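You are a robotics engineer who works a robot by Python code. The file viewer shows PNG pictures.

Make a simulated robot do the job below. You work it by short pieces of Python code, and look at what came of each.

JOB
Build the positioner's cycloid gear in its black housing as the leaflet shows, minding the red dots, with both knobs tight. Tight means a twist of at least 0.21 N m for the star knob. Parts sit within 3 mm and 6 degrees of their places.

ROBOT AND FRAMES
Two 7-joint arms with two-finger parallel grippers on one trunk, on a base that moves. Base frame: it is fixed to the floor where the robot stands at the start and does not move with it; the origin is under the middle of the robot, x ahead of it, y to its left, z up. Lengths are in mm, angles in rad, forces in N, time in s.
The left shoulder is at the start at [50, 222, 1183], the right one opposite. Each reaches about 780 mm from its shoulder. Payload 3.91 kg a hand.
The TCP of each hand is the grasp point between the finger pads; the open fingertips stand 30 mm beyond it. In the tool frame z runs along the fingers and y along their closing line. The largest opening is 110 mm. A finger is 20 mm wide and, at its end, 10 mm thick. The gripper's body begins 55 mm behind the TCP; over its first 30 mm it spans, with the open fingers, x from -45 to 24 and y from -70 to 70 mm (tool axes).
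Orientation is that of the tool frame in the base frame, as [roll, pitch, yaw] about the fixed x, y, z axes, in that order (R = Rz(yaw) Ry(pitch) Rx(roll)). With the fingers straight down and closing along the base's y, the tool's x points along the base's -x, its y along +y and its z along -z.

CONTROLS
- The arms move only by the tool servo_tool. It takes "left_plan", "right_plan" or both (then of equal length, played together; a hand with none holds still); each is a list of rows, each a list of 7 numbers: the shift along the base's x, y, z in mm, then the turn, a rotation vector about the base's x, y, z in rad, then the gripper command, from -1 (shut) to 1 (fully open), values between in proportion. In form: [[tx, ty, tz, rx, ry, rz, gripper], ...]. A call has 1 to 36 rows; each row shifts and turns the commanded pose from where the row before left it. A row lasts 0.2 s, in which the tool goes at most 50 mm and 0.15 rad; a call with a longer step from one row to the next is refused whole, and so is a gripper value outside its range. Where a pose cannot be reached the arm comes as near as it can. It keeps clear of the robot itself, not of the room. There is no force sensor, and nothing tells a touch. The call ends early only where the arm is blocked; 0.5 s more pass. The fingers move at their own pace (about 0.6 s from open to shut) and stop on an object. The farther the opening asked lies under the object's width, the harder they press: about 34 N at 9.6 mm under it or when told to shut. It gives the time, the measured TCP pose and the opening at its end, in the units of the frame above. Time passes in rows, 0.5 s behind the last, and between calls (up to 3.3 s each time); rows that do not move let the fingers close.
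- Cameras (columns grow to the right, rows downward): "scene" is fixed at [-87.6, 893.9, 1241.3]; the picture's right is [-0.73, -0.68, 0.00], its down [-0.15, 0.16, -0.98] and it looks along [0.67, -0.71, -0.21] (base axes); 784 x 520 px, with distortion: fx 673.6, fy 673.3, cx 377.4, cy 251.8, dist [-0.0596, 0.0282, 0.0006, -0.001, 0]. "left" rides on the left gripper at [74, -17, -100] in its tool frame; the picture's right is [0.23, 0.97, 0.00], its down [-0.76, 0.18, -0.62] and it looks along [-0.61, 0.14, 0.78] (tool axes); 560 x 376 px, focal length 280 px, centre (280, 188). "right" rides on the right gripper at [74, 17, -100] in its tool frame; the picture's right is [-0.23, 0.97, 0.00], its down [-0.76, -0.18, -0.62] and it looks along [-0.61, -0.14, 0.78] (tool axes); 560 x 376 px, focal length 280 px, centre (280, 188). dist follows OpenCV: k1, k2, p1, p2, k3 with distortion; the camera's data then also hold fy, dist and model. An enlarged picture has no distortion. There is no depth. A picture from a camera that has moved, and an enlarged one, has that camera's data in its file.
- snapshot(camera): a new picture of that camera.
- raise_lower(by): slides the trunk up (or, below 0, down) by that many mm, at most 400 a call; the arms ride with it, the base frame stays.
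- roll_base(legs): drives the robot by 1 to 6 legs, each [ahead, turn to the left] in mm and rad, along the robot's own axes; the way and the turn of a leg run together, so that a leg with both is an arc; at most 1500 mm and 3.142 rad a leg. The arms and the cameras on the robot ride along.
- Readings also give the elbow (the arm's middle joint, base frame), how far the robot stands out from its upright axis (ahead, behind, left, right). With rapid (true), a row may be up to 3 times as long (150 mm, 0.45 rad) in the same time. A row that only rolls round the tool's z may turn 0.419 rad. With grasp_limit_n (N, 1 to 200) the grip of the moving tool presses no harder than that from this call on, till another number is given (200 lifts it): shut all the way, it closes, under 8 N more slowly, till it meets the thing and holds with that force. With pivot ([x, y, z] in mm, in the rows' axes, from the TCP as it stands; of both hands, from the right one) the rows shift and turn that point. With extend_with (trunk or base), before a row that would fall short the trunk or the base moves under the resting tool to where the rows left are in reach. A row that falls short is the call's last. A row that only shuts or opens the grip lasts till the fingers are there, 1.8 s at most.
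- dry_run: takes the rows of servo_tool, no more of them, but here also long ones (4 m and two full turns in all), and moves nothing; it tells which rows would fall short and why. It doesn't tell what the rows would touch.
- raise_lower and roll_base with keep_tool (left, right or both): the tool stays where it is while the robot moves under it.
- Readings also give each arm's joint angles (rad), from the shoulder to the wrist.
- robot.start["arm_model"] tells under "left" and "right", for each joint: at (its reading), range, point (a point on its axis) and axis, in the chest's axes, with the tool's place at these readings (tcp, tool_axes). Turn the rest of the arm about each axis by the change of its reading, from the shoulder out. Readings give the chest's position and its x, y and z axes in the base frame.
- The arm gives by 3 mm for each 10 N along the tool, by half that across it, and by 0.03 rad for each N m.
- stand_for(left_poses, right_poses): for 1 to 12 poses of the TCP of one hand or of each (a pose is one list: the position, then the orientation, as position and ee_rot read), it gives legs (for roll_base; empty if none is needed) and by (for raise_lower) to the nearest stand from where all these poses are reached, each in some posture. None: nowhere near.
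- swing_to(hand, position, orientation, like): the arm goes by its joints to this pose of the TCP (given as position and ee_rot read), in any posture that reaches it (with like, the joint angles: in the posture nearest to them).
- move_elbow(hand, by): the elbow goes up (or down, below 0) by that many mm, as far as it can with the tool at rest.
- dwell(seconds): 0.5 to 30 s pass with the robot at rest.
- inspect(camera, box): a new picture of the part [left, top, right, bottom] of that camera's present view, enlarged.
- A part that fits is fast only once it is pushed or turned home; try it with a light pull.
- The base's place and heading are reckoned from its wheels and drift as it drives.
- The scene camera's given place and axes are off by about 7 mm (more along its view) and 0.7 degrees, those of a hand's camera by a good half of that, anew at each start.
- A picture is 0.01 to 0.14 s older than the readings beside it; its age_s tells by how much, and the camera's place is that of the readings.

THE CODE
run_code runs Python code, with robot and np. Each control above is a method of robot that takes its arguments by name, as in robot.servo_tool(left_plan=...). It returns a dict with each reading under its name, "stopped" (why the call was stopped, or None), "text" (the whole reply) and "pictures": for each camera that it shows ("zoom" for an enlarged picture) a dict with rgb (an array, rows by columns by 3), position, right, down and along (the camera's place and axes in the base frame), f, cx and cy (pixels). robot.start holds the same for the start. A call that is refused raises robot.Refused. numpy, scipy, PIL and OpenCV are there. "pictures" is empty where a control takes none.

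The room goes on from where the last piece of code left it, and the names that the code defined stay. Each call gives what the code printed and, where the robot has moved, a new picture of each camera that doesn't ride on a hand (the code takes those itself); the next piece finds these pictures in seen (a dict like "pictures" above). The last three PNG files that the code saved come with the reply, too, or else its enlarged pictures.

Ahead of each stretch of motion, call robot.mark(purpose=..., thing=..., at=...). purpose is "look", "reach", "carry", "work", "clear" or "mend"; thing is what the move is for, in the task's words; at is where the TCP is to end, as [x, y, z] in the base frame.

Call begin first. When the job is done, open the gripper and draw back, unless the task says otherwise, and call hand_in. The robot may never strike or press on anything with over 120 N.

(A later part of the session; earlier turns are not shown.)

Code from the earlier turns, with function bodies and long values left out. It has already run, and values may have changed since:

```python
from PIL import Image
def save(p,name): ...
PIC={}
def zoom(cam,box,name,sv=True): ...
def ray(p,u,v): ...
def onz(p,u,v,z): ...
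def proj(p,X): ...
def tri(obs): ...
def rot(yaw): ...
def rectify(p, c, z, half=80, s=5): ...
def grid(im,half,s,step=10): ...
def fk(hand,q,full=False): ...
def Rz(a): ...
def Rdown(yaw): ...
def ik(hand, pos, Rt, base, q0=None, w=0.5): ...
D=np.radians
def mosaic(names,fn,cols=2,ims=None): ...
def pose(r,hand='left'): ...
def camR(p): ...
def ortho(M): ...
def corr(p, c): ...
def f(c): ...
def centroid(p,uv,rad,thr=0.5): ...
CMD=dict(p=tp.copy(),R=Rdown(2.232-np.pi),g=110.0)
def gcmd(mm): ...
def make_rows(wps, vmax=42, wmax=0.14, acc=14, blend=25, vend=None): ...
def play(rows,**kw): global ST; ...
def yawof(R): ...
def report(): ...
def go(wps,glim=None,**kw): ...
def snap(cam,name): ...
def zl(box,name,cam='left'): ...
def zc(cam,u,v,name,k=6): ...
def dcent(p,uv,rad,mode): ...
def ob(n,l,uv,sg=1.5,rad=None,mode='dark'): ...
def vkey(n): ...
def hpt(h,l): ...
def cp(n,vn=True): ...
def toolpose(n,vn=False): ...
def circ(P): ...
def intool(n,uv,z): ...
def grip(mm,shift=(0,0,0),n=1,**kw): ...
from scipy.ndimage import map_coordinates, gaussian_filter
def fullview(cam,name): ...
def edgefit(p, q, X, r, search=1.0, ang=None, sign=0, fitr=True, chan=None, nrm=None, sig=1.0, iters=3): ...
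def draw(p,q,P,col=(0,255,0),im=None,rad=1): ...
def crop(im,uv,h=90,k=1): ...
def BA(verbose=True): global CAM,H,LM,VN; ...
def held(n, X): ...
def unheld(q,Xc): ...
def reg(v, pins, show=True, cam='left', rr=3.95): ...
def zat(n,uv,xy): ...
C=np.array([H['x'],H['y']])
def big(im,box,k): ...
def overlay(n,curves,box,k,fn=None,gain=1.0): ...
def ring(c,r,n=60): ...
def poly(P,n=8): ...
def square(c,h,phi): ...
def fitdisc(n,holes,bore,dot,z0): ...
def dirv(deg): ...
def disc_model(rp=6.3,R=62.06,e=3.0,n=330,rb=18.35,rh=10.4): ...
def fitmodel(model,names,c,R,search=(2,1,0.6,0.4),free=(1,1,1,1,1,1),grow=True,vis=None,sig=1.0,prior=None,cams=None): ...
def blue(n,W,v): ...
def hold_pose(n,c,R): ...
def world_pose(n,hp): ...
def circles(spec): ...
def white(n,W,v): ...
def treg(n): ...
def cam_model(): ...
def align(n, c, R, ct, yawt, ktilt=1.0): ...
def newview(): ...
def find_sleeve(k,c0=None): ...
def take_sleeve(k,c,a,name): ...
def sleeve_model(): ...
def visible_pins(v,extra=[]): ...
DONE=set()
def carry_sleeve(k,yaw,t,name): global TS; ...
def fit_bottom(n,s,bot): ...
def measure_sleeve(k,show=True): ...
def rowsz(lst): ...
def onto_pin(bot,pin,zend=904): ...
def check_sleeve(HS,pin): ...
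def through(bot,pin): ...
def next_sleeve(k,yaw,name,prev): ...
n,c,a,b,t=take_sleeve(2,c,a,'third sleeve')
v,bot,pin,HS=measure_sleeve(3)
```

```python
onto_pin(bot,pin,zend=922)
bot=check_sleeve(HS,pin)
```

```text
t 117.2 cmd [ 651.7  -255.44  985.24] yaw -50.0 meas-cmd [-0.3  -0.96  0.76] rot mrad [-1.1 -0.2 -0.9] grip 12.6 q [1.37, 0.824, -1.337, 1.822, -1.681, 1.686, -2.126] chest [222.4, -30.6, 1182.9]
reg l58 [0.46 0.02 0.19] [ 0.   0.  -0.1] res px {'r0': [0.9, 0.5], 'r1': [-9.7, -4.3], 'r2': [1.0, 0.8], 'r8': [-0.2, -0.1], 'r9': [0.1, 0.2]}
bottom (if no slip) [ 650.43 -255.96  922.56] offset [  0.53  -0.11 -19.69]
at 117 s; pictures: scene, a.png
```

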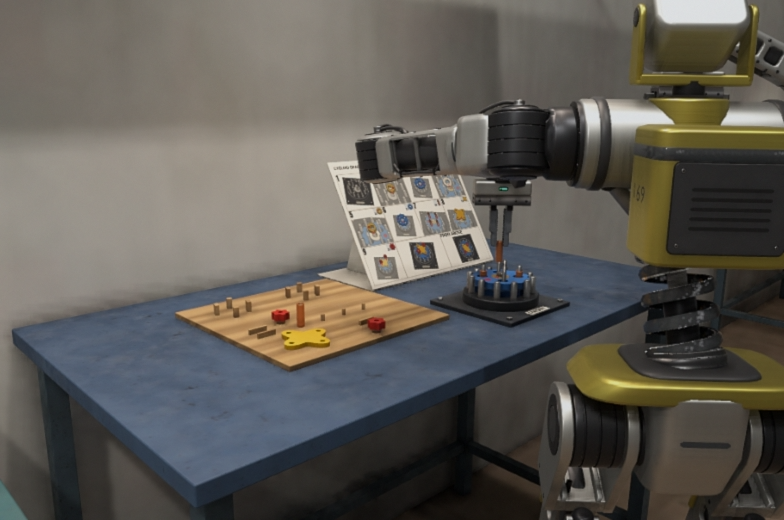

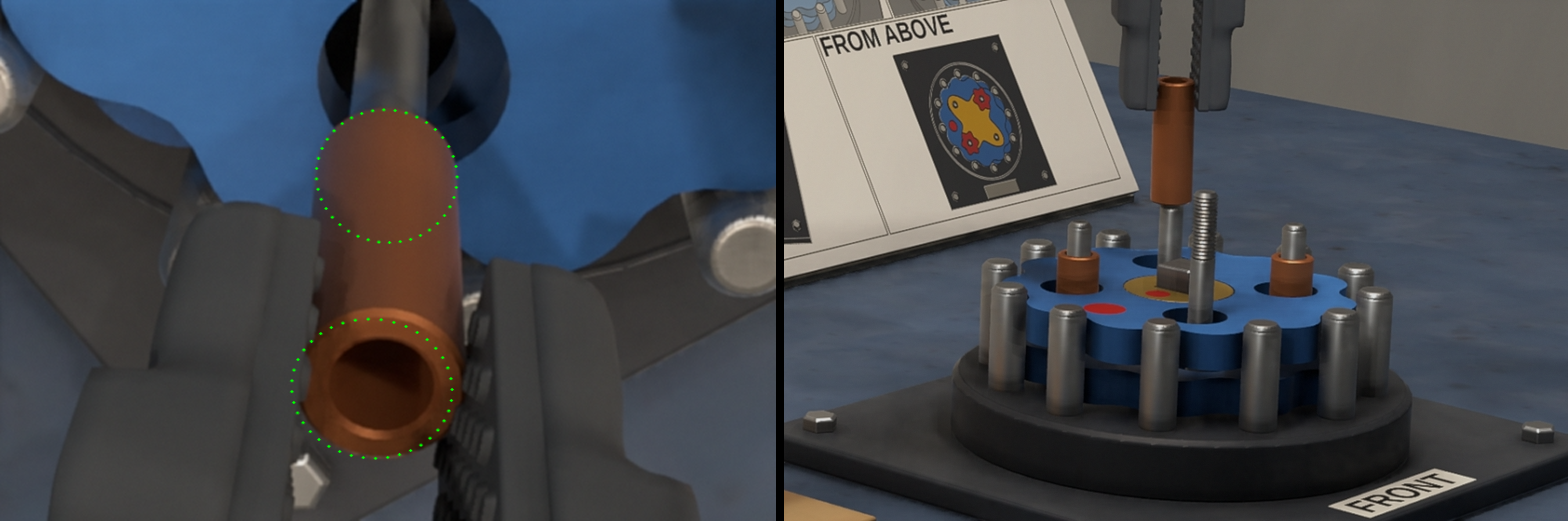

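```python
play(rowsz([(-0.8,-0.2,-4),(0,0,-8),(0,0.1,-8),(0,0,-3),(0,0,-6),(0,-0.3,-6),(0,0,-2.5),(0,0,-3),(0,0.2,-6),(0,0,-3),(0,0,-1.4)]))
bot=check_sleeve(HS,pin)
```

```text
t 119.8 cmd [ 650.9  -255.64  934.34] yaw -50.0 meas-cmd [ 0.4  -0.06  1.66] rot mrad [-2.4  1.3 -0.9] grip 12.5 q [1.281, 0.819, -1.382, 1.803, -1.768, 1.587, -2.14] chest [222.3, -30.6, 1182.9]
reg l59 [-0.51 -0.04  1.03] [-0.3 -0.2  0.7] res px {'r0': [5.8, 0.5], 'r1': [0.2, 3.3], 'r2': [-6.4, -0.2], 'r8': [-0.8, -2.3], 'r9': [1.3, -0.1]}
bottom (if no slip) [ 650.14 -257.23  872.68] offset [  0.24  -1.38 -69.57]
at 120 s; pictures: scene, a.png
```

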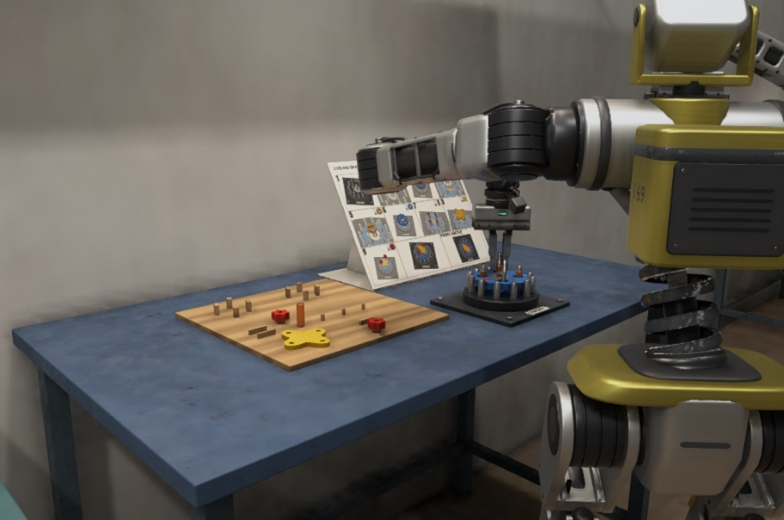

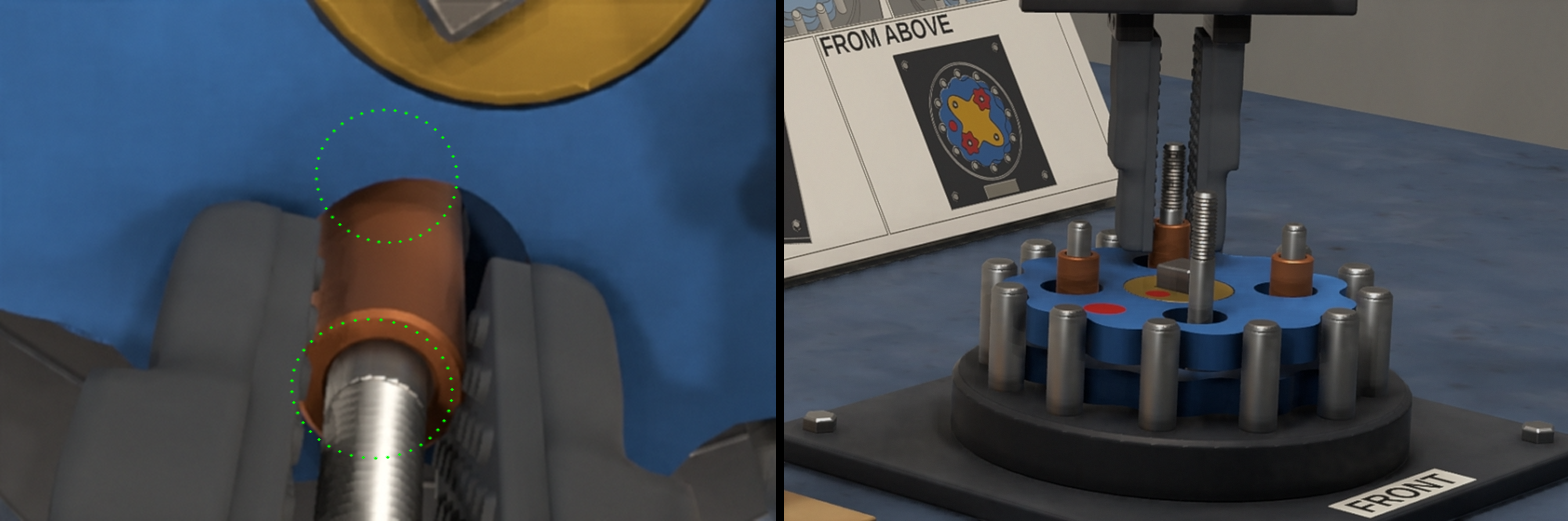

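```python
DONE.add(3)
n,c,a,b,t=next_sleeve(1,15,'fourth sleeve','third sleeve')
zc('scene',500,280,'s60')
# the star plate and the knobs are in view from here as well
v60=vkey(n);save(PIC[v60],'b.png')
for nm,X in (('k2',LM['knob2']),('st',(LM['stA']+LM['stC'])/2)):
    uv=proj(cp(v60),X);print(nm,uv)
    if 0<uv[0]<560 and 0<uv[1]<376: zc('left',*uv,v60+'_'+nm,4)
n,c,a,b,t=take_sleeve(1,c,a,'fourth sleeve')
mosaic([n,'s60'],'a.png')
```

```text
t 120.5 cmd [ 650.9  -255.64  934.34] yaw -50.0 meas-cmd [1.2  0.04 1.66] rot mrad [-1.9 -0.8 10.1] grip 22.6 q [1.281, 0.82, -1.382, 1.801, -1.768, 1.588, -2.135] chest [222.6, -30.6, 1182.9]
t 124.2 cmd [798.8 149.  934. ] yaw 15.0 meas-cmd [ 0.4 -0.4 -0.1] rot mrad [-0.3 -1.1  2.8] grip 28.3 q [1.258, 2.012, -1.6, 1.855, -1.527, 1.23, -2.133] chest [223.6, -30.5, 1186.3]
fit c [799.85 147.37 892.  ] yaw 0.0 normal mrad [0. 0.] grow [0.16 0.13] med px 0.62 n [86]
sleeve in tool [-0.83  1.15 43.5 ]
k2 [263.40900366 169.53898173]
st [390.22638442  52.46797263]
t 125.7 cmd [799.35 150.24 911.5 ] yaw 15.0 meas-cmd [-1.45 -0.14 -0.5 ] rot mrad [ 0.2 -3.1  3.8] grip 23.5 q [1.237, 1.988, -1.663, 1.834, -1.539, 1.15, -2.133] chest [223.6, -30.5, 1186.3]
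fit c [800.03 148.09 892.  ] yaw 0.0 normal mrad [0. 0.] grow [-0.03  0.25] med px 1.2 n [49]
sleeve in tool [-1.34 -1.97 18.81]
t 127.2 cmd [799.87 148.33 911.5 ] yaw 15.0 meas-cmd [-0.27 -0.13  1.  ] rot mrad [-0.8 -3.3  3.8] grip 12.5 q [1.236, 1.986, -1.658, 1.836, -1.539, 1.152, -2.128] chest [223.6, -30.5, 1186.3]
fit c [800.07 148.67 892.  ] yaw 0.0 normal mrad [0. 0.] grow [0.03 0.15] med px 0.7 n [90]
sleeve in tool [ 0.28 -0.1  19.94]
at 127 s; pictures: scene, b.png, a.png
```

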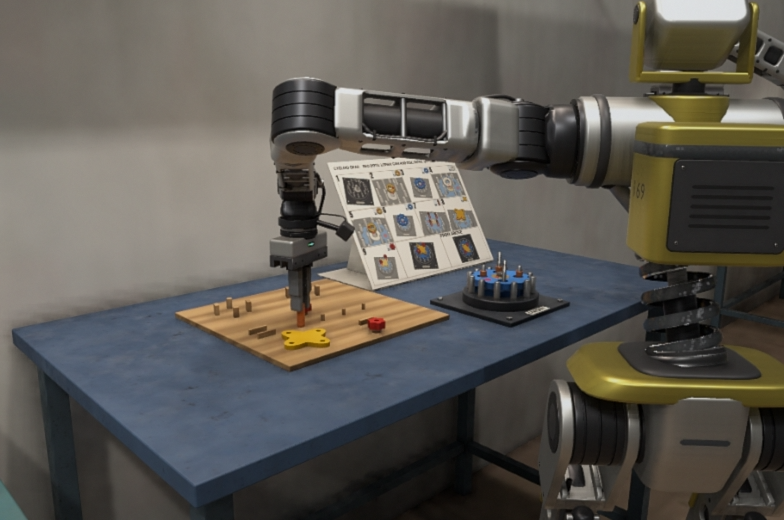

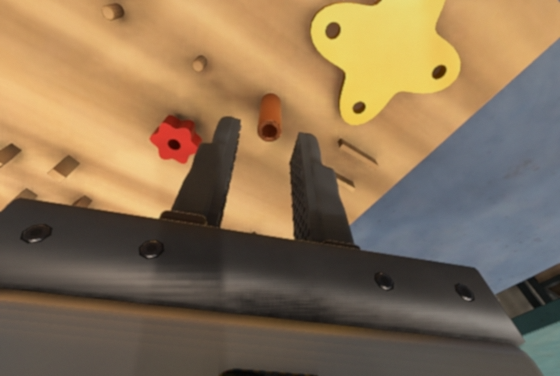

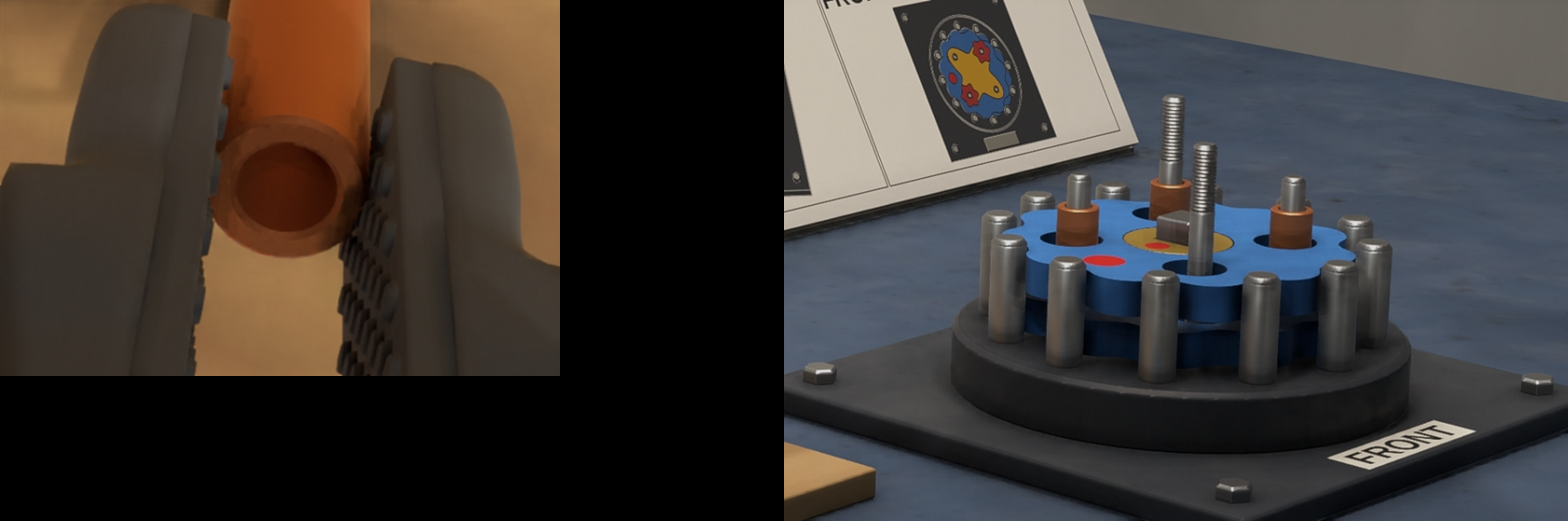

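```python
zc('scene',295,315,'s63',5);save(PIC['s63'],'a.png')
v=newview();save(PIC[v],'b.png')
print(onz(cp(v60),175,143,871), onz(cp(v60),199,63,860), onz(cp(v60),112,11,860))
```

```text
[846.92236052 100.14566925 871.        ] [794.55110657  96.95312888 860.        ] [791.37133075  47.7538105  860.        ]
at 127 s; pictures: a.png, b.png
```

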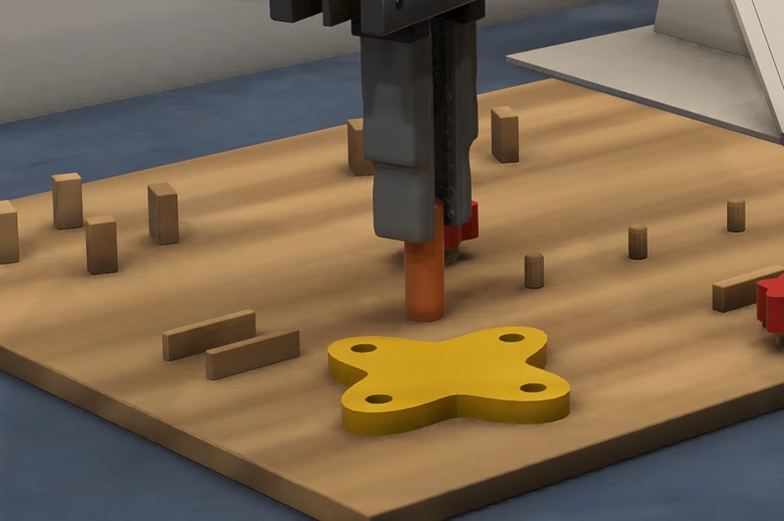

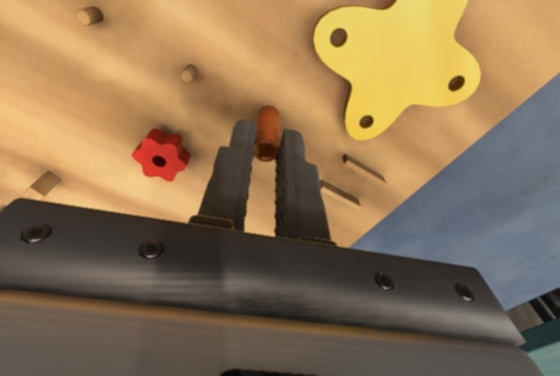

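```python
carry_sleeve(1,-50,np.array([0.2,0,20]),'fourth sleeve')
v,bot,pin,HS=measure_sleeve(1)
```

```text
t 130.8 cmd [ 604.15 -201.79 1010.75] yaw -50.0 meas-cmd [-0.45  0.29  0.15] rot mrad [-0.3  1.9  6.1] grip 12.5 q [1.319, 0.92, -1.223, 2.128, -1.623, 1.775, -1.922] chest [223.6, -30.5, 1186.0]
reg l64 [ 0.63  0.25 -0.61] [-0.  -0.1  0.5] res px {'r2': [1.2, -0.5], 'r3': [-13.7, 4.1], 'r4': [0.8, 0.1], 'r5': [0.5, -0.3], 'r6': [-0.2, -0.4], 'r7': [-0.3, -0.2], 'r8': [-0.0, -0.1]}
bottom [ 602.27 -202.13  949.75] err 0.11 in tool [ 0.6   0.2  61.29] offset [-1.75 -0.5   7.5 ]
at 131 s; pictures: scene, a.png
```

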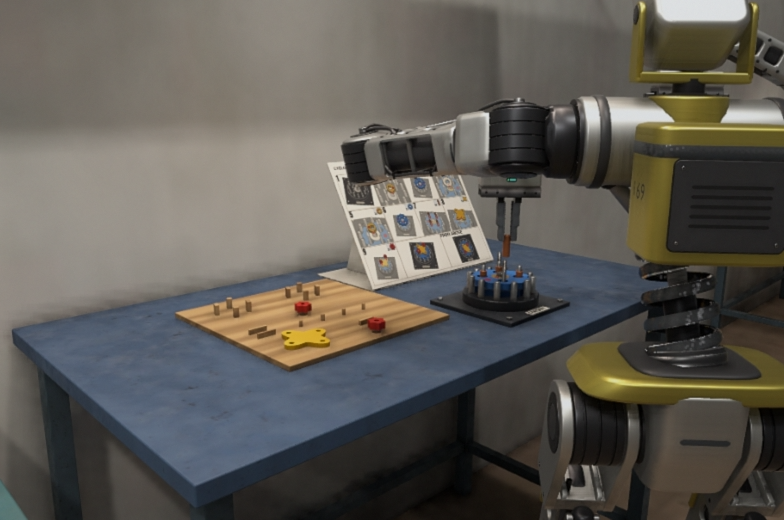

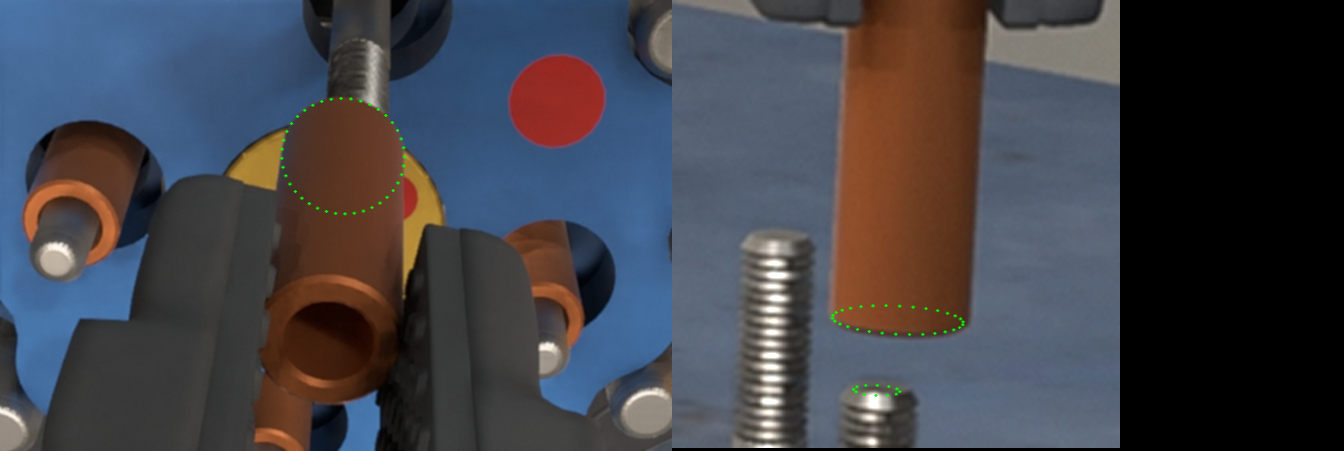

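```python
onto_pin(bot,pin,zend=922)
bot=check_sleeve(HS,pin)
```

```text
t 132.8 cmd [ 605.9  -201.29  983.  ] yaw -50.0 meas-cmd [-1.3  -0.21  0.8 ] rot mrad [-3.1  2.1  6.1] grip 12.5 q [1.26, 0.935, -1.255, 2.129, -1.695, 1.717, -1.941] chest [223.6, -30.6, 1186.0]
reg l65 [ 0.84 -0.82  0.31] [-0.1 -0.5  0.6] res px {'r2': [-5.9, -0.9], 'r3': [-12.3, 4.3], 'r4': [2.7, 0.1], 'r5': [1.8, -0.8], 'r6': [0.1, -0.7], 'r7': [-0.6, -0.3], 'r8': [-0.2, 0.2], 'r11': [1.7, 1.0]}
bottom (if no slip) [ 604.52 -201.25  921.56] offset [  0.49   0.38 -20.69]
at 133 s; pictures: scene, a.png
```

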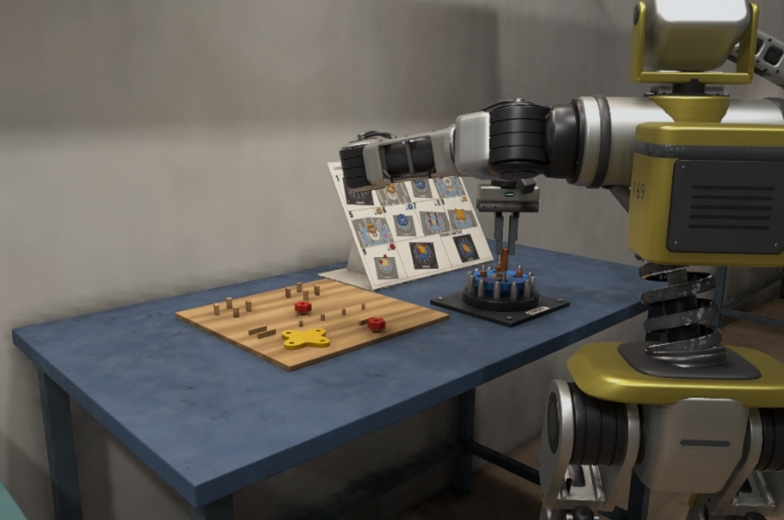

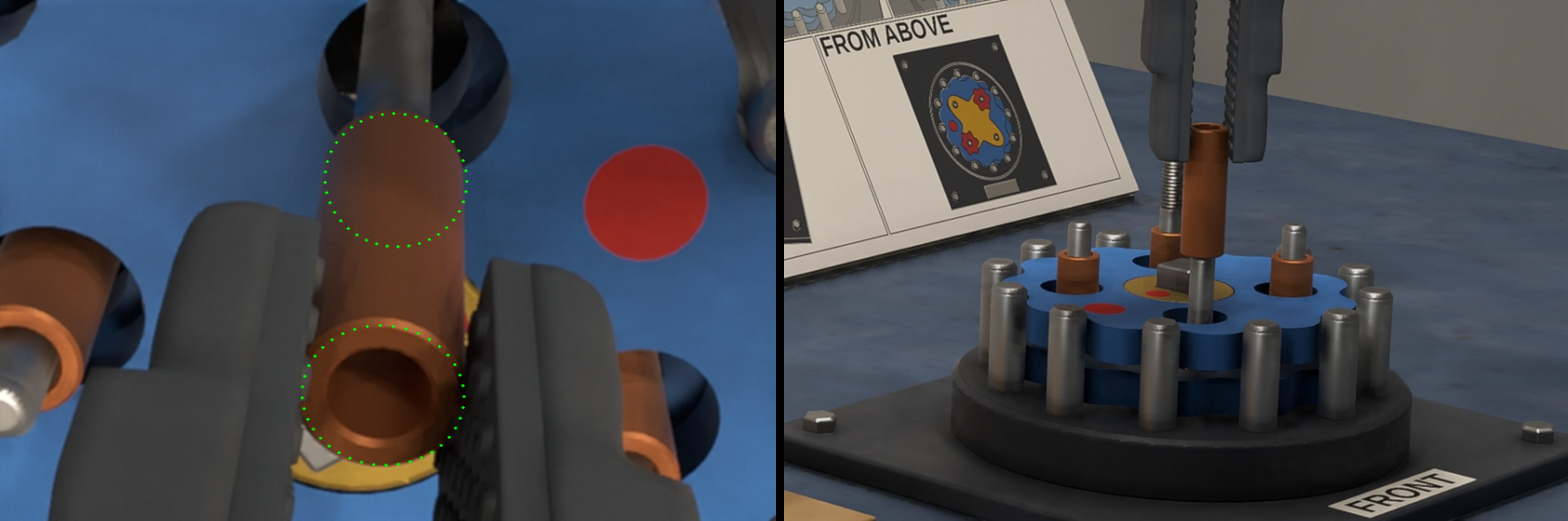

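```python
play(rowsz([(-0.5,-0.2,-4),(0,0,-7.4),(0,0,-8),(0,0,-3),(0,0,-6),(0,-0.3,-6),(0,0,-2.5),(0,0,-3),(0,0.2,-6),(0,0,-2.6),(0,0,-1.2)]))
bot=check_sleeve(HS,pin)
```

```text
t 135.1 cmd [ 605.4  -201.59  933.3 ] yaw -50.0 meas-cmd [0.3  0.39 1.9 ] rot mrad [0.5 2.5 6.1] grip 12.5 q [1.164, 0.93, -1.318, 2.1, -1.815, 1.623, -1.965] chest [223.4, -30.3, 1186.0]
reg l66 [-0.24 -0.02 -0.26] [-0.6  0.3 -0.5] res px {'r2': [-0.6, 6.6], 'r3': [-2.8, -0.1], 'r4': [1.9, -0.5], 'r5': [-3.4, -11.0], 'r6': [0.3, -8.1], 'r7': [1.4, 5.4], 'r8': [1.1, 4.1]}
bottom (if no slip) [ 603.8  -201.08  872.91] offset [ -0.22   0.55 -69.34]
at 135 s; pictures: scene, a.png
```

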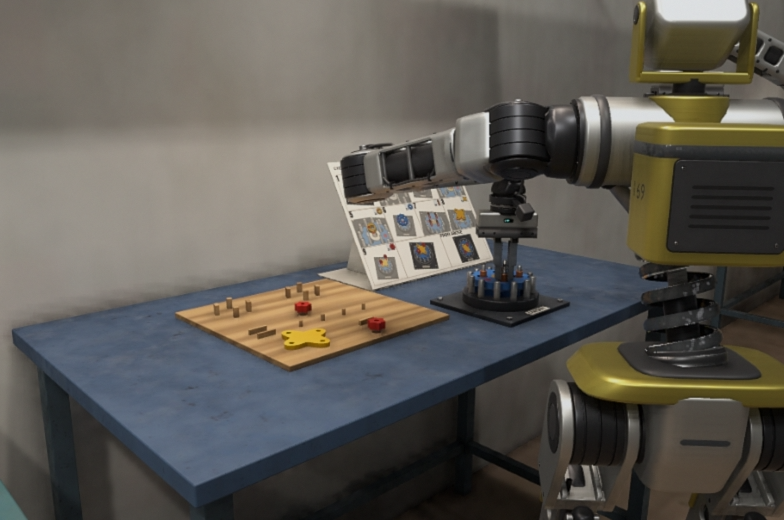

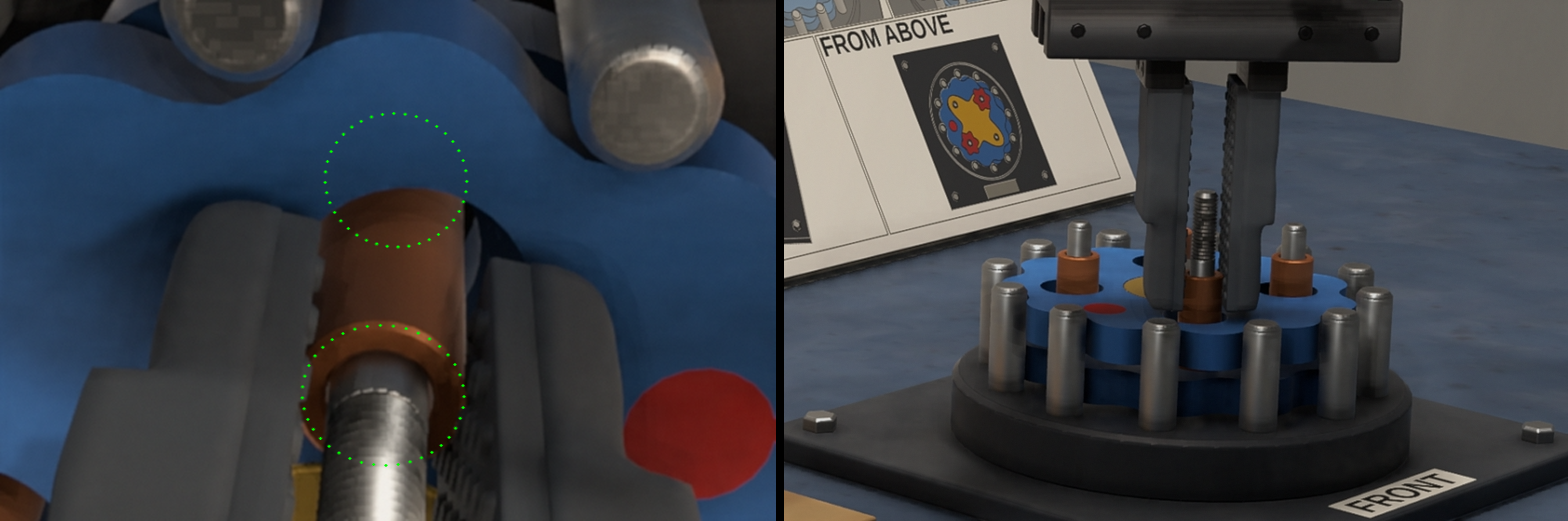

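```python
cS=(LM['stA']+LM['stB']+LM['stC']+LM['stD'])/4
q=cp('l3_star');p=PIC['l3_star']
for l in 'ABCD': print(l,edgefit(p,q,LM['st'+l],4.5,1.5,sign=1)[:3])
a_=np.asarray(p['rgb']).astype(float);yaw0=np.arctan2(*(LM['stA']-LM['stC'])[1::-1])
th=np.radians(np.arange(0,360,1.0));rr=np.arange(15,60,0.05);prof=[]
for t in th:
    X=cS+np.outer(rr,[np.cos(t+yaw0),np.sin(t+yaw0),0]);uv=proj(q,X)
    v=np.stack([map_coordinates(a_[...,k],[uv[:,1]-.5,uv[:,0]-.5],order=1,mode='nearest') for k in range(3)],-1)
    y=(v[:,0]>180)&(v[:,2]<70)&(v[:,1]>135);prof.append(rr[np.where(y)[0].max()])
prof=np.array(prof);P4=prof.reshape(4,90);print(P4[:,::9].round(1));pm=np.median(np.vstack([P4,np.roll(P4[:,::-1],1,1)]),0);print(pm[:46].round(1))
Image.fromarray(grid(rectify(dict(q),cS,858.1,60,6),60,6)).save('a.png')
```

```text
A (array([771.1644272 , 200.12683467, 858.0817725 ]), np.float64(4.270561878615445), np.float64(0.06455454716705225))
B (array([742.43752096, 158.8043401 , 858.09985713]), np.float64(4.306237005810341), np.float64(0.04113106984022112))
C (array([701.21622645, 187.52720539, 858.03038749]), np.float64(4.333782881539831), np.float64(0.04317970812671393))
D (array([729.93886537, 228.85824606, 858.03149263]), np.float64(4.283681832776365), np.float64(0.0611714233021758))
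[[48.3 46.1 40.9 34.1 28.7 26.4 28.6 34.1 40.9 46. ]
 [48.1 45.7 40.1 33.3 27.9 25.9 28.  33.2 40.2 45.6]
 [47.9 45.4 40.  33.4 28.  25.9 28.  33.4 40.2 45.5]
 [47.9 45.7 40.4 33.7 28.3 26.1 28.2 33.5 40.3 45.9]]
[48.  47.8 47.7 47.5 47.4 47.2 46.9 46.5 46.  45.7 45.2 44.8 44.3 43.6 42.9 42.3 41.7 41.  40.2 39.4 38.7 38.  37.3 36.5 35.7 34.9 34.1 33.5 32.8 32.1 31.4
 30.8 30.1 29.5 29.  28.6 28.1 27.7 27.3 26.9 26.7 26.5 26.3 26.2 26.1 26. ]
at 135 s; pictures: a.png
```

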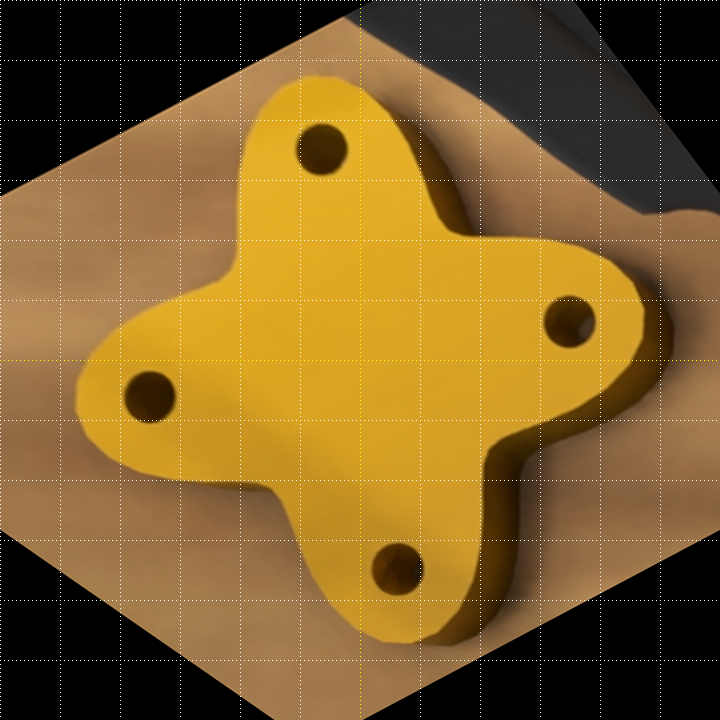

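```python
def star_model():
    t=np.linspace(0,2*np.pi,200,endpoint=False);r=37+11*np.cos(4*t);dr=-44*np.sin(4*t)
    P=np.c_[r*np.cos(t),r*np.sin(t),0*t];T=np.c_[dr*np.cos(t)-r*np.sin(t),dr*np.sin(t)+r*np.cos(t)];T/=np.linalg.norm(T,axis=1)[:,None];N=np.c_[T[:,1],-T[:,0],0*t]
    P2,N2,G2=circles([(H['r']*dirv(90*k),4.3,-1,36) for k in range(4)])
    return np.vstack([P,P2]),np.vstack([N,N2]),np.r_[np.zeros(200,int),np.ones(len(P2),int)]
STM=star_model()
def yellow(n,W,v): s=v[:,2];return (s[:,0]>1.8*s[:,2])&(s[:,1]>1.5*s[:,2])&(s[:,0]>70)
DONE.add(1)
p0=CMD['p'].copy();gS=np.r_[cS[:2],0]
robot.mark(purpose='clear',thing='fourth sleeve',at=list(p0+[0,0,70]))
grip(23)
robot.mark(purpose='reach',thing='star plate',at=list(gS+[0,0,908]))
go([(np.r_[p0[:2],1012],-50,24),(gS+[-10,-35,985],48,74),(gS+[0,0,945],55.2,76),(gS+[0,0,908],55.2,76)],blend=28,vend=7)
v=newview();zl([170,30,370,210],v+'_p');n=v+'_p'
c,R=fitmodel(STM,[n],cS,Rz(yaw0),search=(3,2,1,0.6),vis=yellow)
a,b=toolpose(n);print('in tool',b.T@(c-a),'yaw diff',yawof(b)-np.degrees(np.arctan2(R[1,0],R[0,0])))
zc('scene',500,280,'s67');mosaic(None,'a.png',2,[overlay(n,[STM[0]@R.T+c],(0,0,560,376),1.385),PIC['s67']['rgb']])
```

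```text
t 135.7 cmd [ 605.4  -201.59  933.3 ] yaw -50.0 meas-cmd [0.5  0.09 1.7 ] rot mrad [0.5 2.5 6.1] grip 22.5 q [1.164, 0.93, -1.318, 2.098, -1.815, 1.623, -1.965] chest [223.6, -30.5, 1186.0]
t 140.0 cmd [736.11 193.76 908.  ] yaw 55.2 meas-cmd [ 0.69 -0.16 -0.4 ] rot mrad [1.8 4.3 3.2] grip 75.5 q [1.227, 2.218, -1.754, 2.025, -1.578, 1.073, -1.475] chest [223.0, -29.9, 1183.4]
fit c [737.6  194.82 856.92] yaw 10.06 normal mrad [-0.8 -2. ] grow [0.08 0.  ] med px 0.25 n [344]
in tool [-0.27159357 -0.54859163 49.32907936] yaw diff 45.30914098930857
at 140 s; pictures: scene, a.png
```

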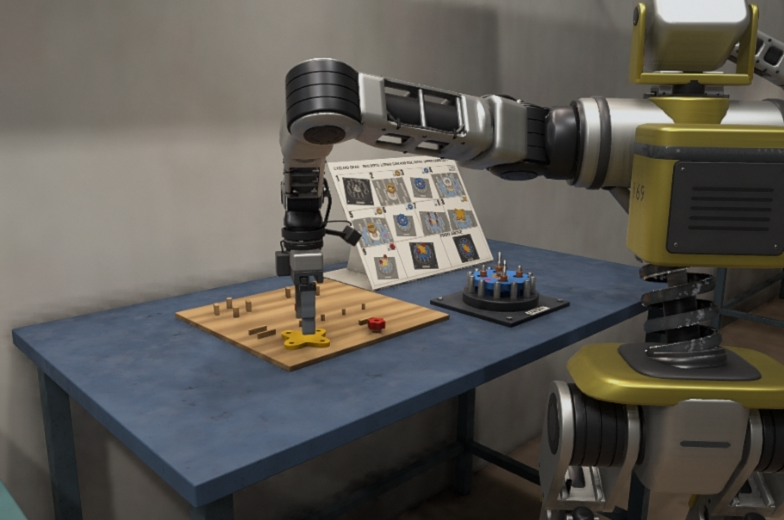

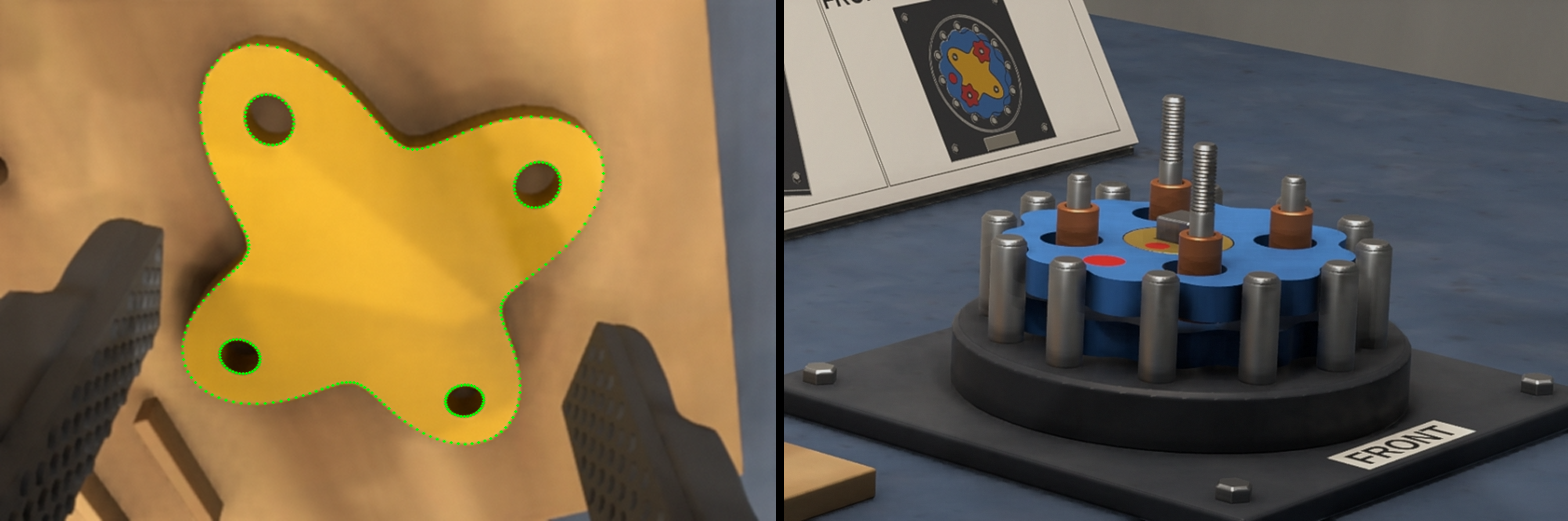

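```python
for k in range(4):
    X=hpt(H,('in',k));X[2]=913.3
overlay('s67',[ring(np.r_[hpt(H,('in',k))[:2],913.3],6.6,30) for k in range(4)],(250,150,550,290),3.5,'b.png',1.2)
tgt=CMD['p']+(c+[0,0,23.8])-a
robot.mark(purpose='reach',thing='star plate',at=list(tgt))
go([(tgt,55.0,74)],vmax=12,acc=8,vend=4)
v=newview();zl([150,40,390,230],v+'_p');n=v+'_p'
c,R=fitmodel(STM,[n],c,R,search=(3,2,1,0.6),vis=yellow)
a,b=toolpose(n);t=b.T@(c-a);print('in tool',t)
if abs(t[0])<2.5 and abs(t[1])<3 and 22.3<t[2]<25.3:
    grip(0,grasp_limit_n=25)
    v=newview();zl([150,40,390,230],v+'_p');n=v+'_p'
    c,R=fitmodel(STM,[n],c,R,search=(3,2,1,0.6),vis=yellow)
    a,b=toolpose(n);t=b.T@(c-a);print('held, in tool',t,'yaw diff',yawof(b)-np.degrees(np.arctan2(R[1,0],R[0,0])));HP=hold_pose(n,c,R)
save(PIC[n],'a.png')
```

```text
t 141.3 cmd [736.49 193.73 882.47] yaw 55.0 meas-cmd [-0.29 -1.93  0.73] rot mrad [3.4 3.2 6.7] grip 74.6 q [1.23, 2.182, -1.822, 2.005, -1.613, 1.012, -1.454] chest [223.8, -31.3, 1180.5]
fit c [736.34 194.45 857.67] yaw 10.07 normal mrad [-0.1 -1.3] grow [ 0.06 -0.01] med px 0.27 n [344]
in tool [-1.17404782 -0.17250473 25.79365439]
at 141 s; pictures: scene, b.png, a.png
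```

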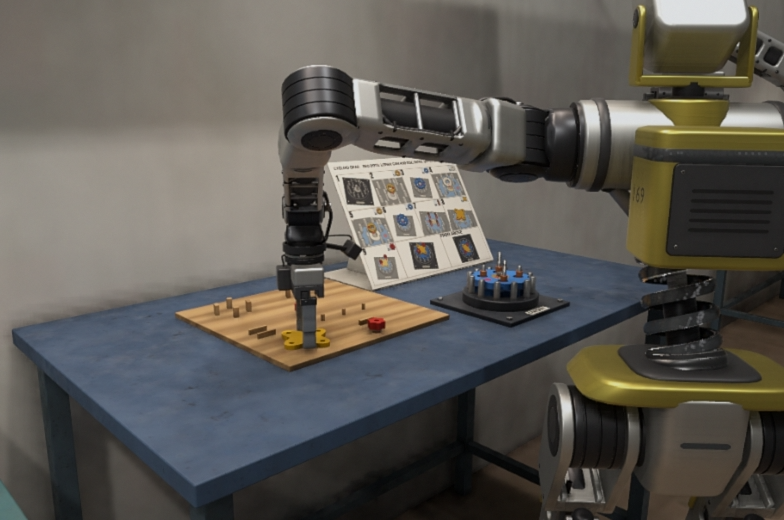

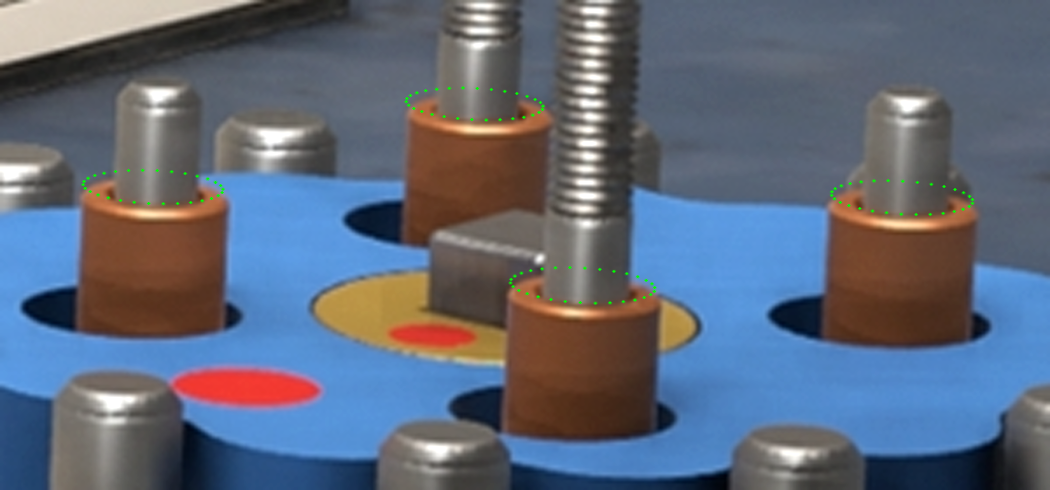

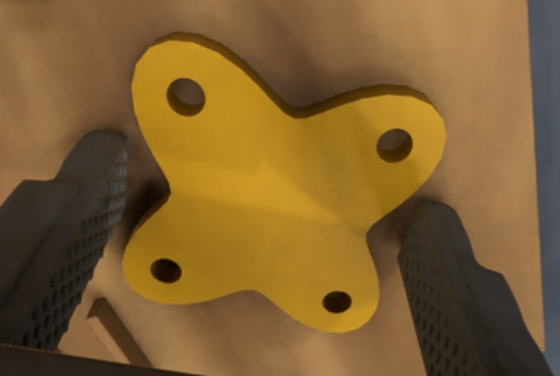

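```python
grip(0,shift=b@np.array([-1.0,-0.1,2.0]),grasp_limit_n=25)
v=newview();zl([150,40,390,230],v+'_p');n=v+'_p'
c,R=fitmodel(STM,[n],c,R,search=(3,2,1,0.6),vis=yellow)
a,b=toolpose(n);t=b.T@(c-a);dyaw=yawof(b)-np.degrees(np.arctan2(R[1,0],R[0,0]));print('held, in tool',t,'yaw diff',dyaw,(b.T@R[:,2]*1000).round(1));HP=hold_pose(n,c,R)
save(PIC[n],'a.png')
```

```text
t 142.6 cmd [737.13 194.5  880.47] yaw 55.0 meas-cmd [-1.33 -1.5   0.83] rot mrad [2.1 2.9 5.7] grip 62.1 q [1.229, 2.178, -1.829, 2.002, -1.616, 1.004, -1.454] chest [223.8, -31.3, 1180.5]
fit c [735.7  194.5  859.27] yaw 10.23 normal mrad [-1.3  0.2] grow [ 0.07 -0.02] med px 0.26 n [331]
held, in tool [ 0.14937931 -0.05713499 23.55507682] yaw diff 45.046450824008716 [   -0.2     5.1 -1000. ]
at 143 s; pictures: scene, a.png
```

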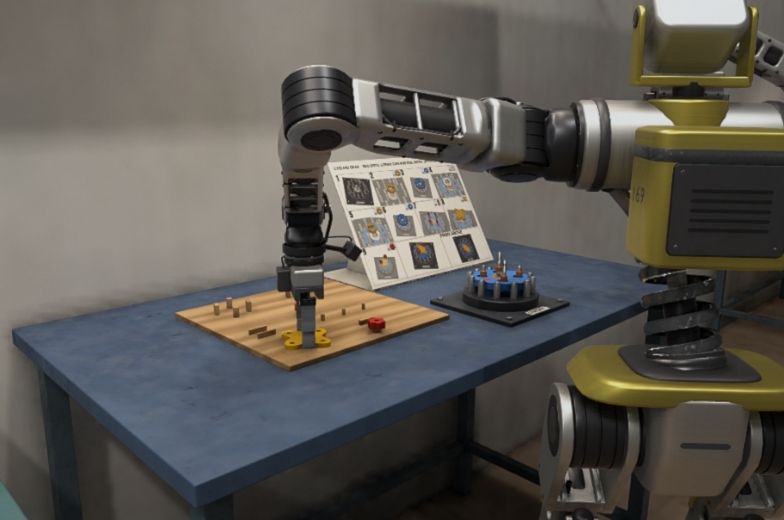

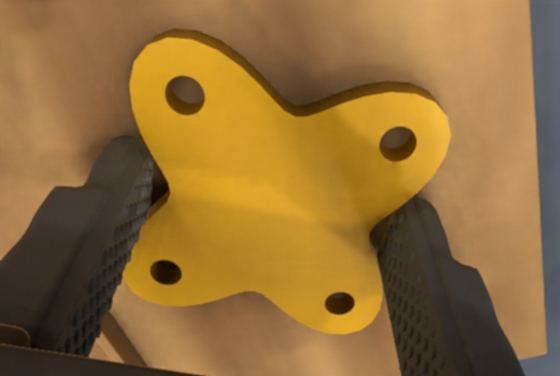

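```python
Rt=Rdown(D(-4.72));tgt=np.r_[C,979.5]
robot.mark(purpose='carry',thing='star plate',at=list(np.r_[C,944]))
p0=CMD['p'].copy()
go([(p0+[0,0,70],55),(p0*0.7+tgt*0.3+[0,0,85],38),(tgt+[0,0,28],-4.72),(tgt,-4.72)],blend=26,vend=6)
HELD=(50,22,33)
def measure_star(show=True):
    v=newview();pins=visible_pins(v);reg(v,pins,show=False);n=v+'_p';zl([150,40,390,230],n);s='s'+v[1:];zc('scene',500,270,s)
    c,R=fitmodel(STM,[n],*world_pose(n,HP),search=(2,1,0.6),vis=yellow,grow=False)
    print('slip',(hold_pose(n,c,R)[0]-HP[0]).round(2))
    c2,R2=fitmodel(STM,[s],c,R,search=(2,1.5),vis=yellow,grow=False)
    c3,R3=fitmodel(STM,[s,n],c,R,search=(1.5,1),vis=yellow,grow=False)
    print('target',C,np.degrees(H['phi'])-45)
    if show: mosaic([n,s],'a.png')
    return n,c,R,c3,R3
n,c,R,c3,R3=measure_star()
```

```text
t 146.4 cmd [ 626.96 -228.74  979.5 ] yaw -4.72 meas-cmd [-0.26 -1.26  0.  ] rot mrad [ 0.3 -4.   6.8] grip 62.1 q [1.258, 0.867, -1.243, 1.983, -1.726, 1.73, -1.237] chest [222.1, -31.7, 1184.3]
reg l70 [ 0.33 -0.07 -0.05] [-0.  -0.2  0.6] res px {'r4': [0.1, 0.9], 'r5': [-0.3, 0.0], 'r8': [0.2, -0.8]}
fit c [ 625.92 -229.6   956.01] yaw -49.35 normal mrad [0.6 5.5] grow [0. 0.] med px 0.28 n [329]
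slip [ 0.   -0.05 -0.12]
fit c [ 624.88 -228.48  956.49] yaw -49.36 normal mrad [-0.7  6.7] grow [0. 0.] med px 0.24 n [171]
fit c [ 625.8  -229.61  956.18] yaw -49.35 normal mrad [0.  6.6] grow [0. 0.] med px 0.31 n [169, 333]
target [ 626.96167926 -228.744111  ] -49.765944158730385
at 146 s; pictures: scene, a.png
```

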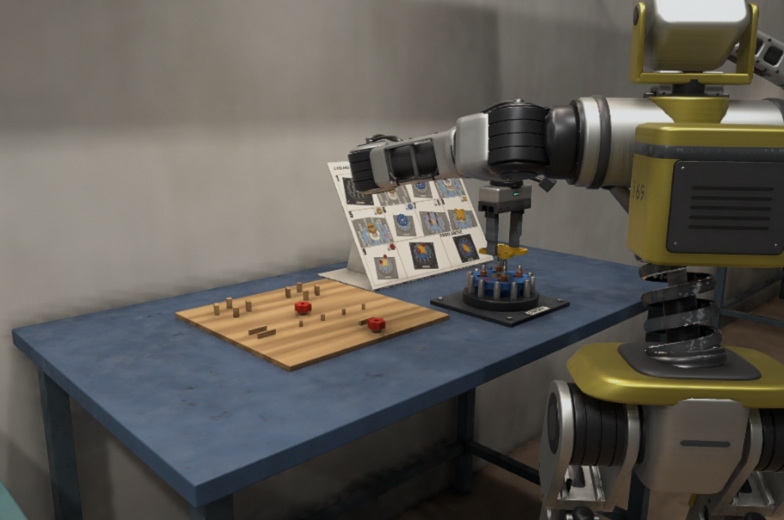

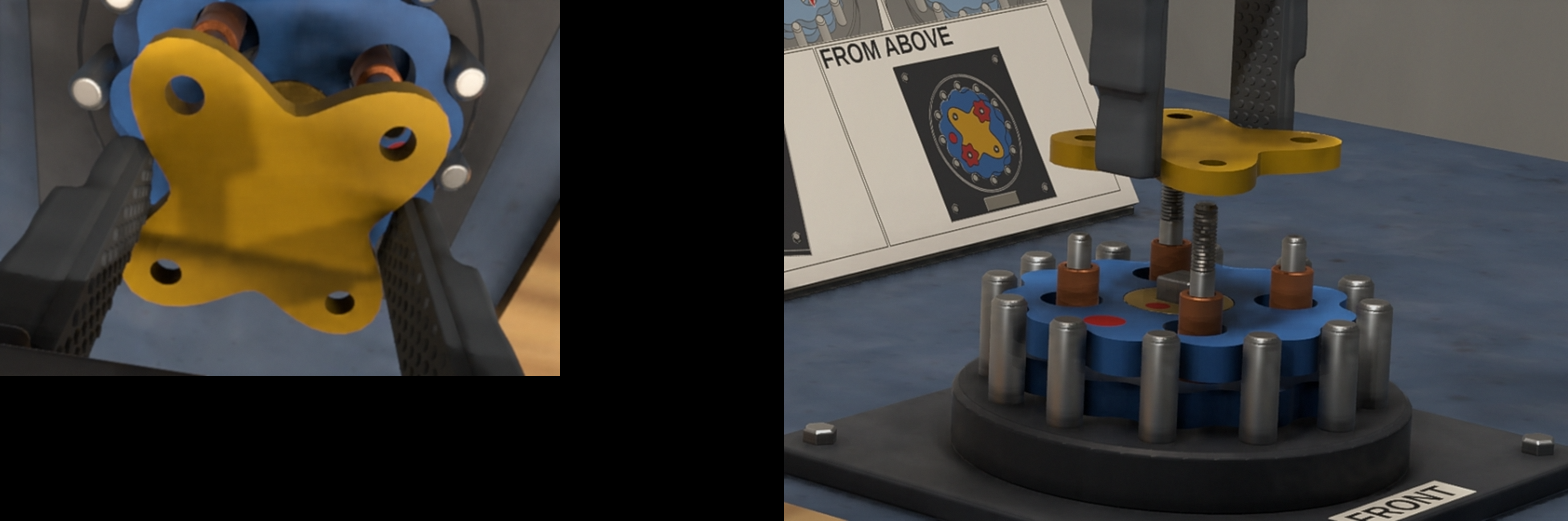

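```python
pt,Rt=align(n,c3,R3,[C[0],C[1],951.6],-49.77,0.7);print(pt-CMD['p'])
go([(pt,Rt)],vmax=3,acc=3,vend=3)
n,c,R,c3,R3=measure_star()
```

```text
[ 1.15929891  0.75711757 -4.57486188]
t 147.1 cmd [ 628.12 -227.99  974.93] yaw -5.14 meas-cmd [-1.72 -0.21 -0.73] rot mrad [1.3 3.5 4.1] grip 62.1 q [1.25, 0.867, -1.248, 1.974, -1.728, 1.723, -1.255] chest [222.1, -31.7, 1184.3]
reg l71 [ 0.27 -0.88 -0.57] [0.1 0.  0.1] res px {'r4': [0.3, 0.5], 'r5': [-0.4, -0.3], 'r8': [0.2, -0.2]}
fit c [ 626.64 -228.86  951.33] yaw -49.92 normal mrad [ 6.1 -1.2] grow [0. 0.] med px 0.26 n [327]
slip [ 0.01 -0.05 -0.12]
fit c [ 627.14 -230.33  951.19] yaw -49.94 normal mrad [ 4.8 -0.5] grow [0. 0.] med px 0.25 n [177]
fit c [ 626.53 -228.89  951.51] yaw -49.92 normal mrad [ 6.4 -0.2] grow [0. 0.] med px 0.29 n [169, 332]
target [ 626.96167926 -228.744111  ] -49.765944158730385
at 147 s; pictures: scene, a.png
```

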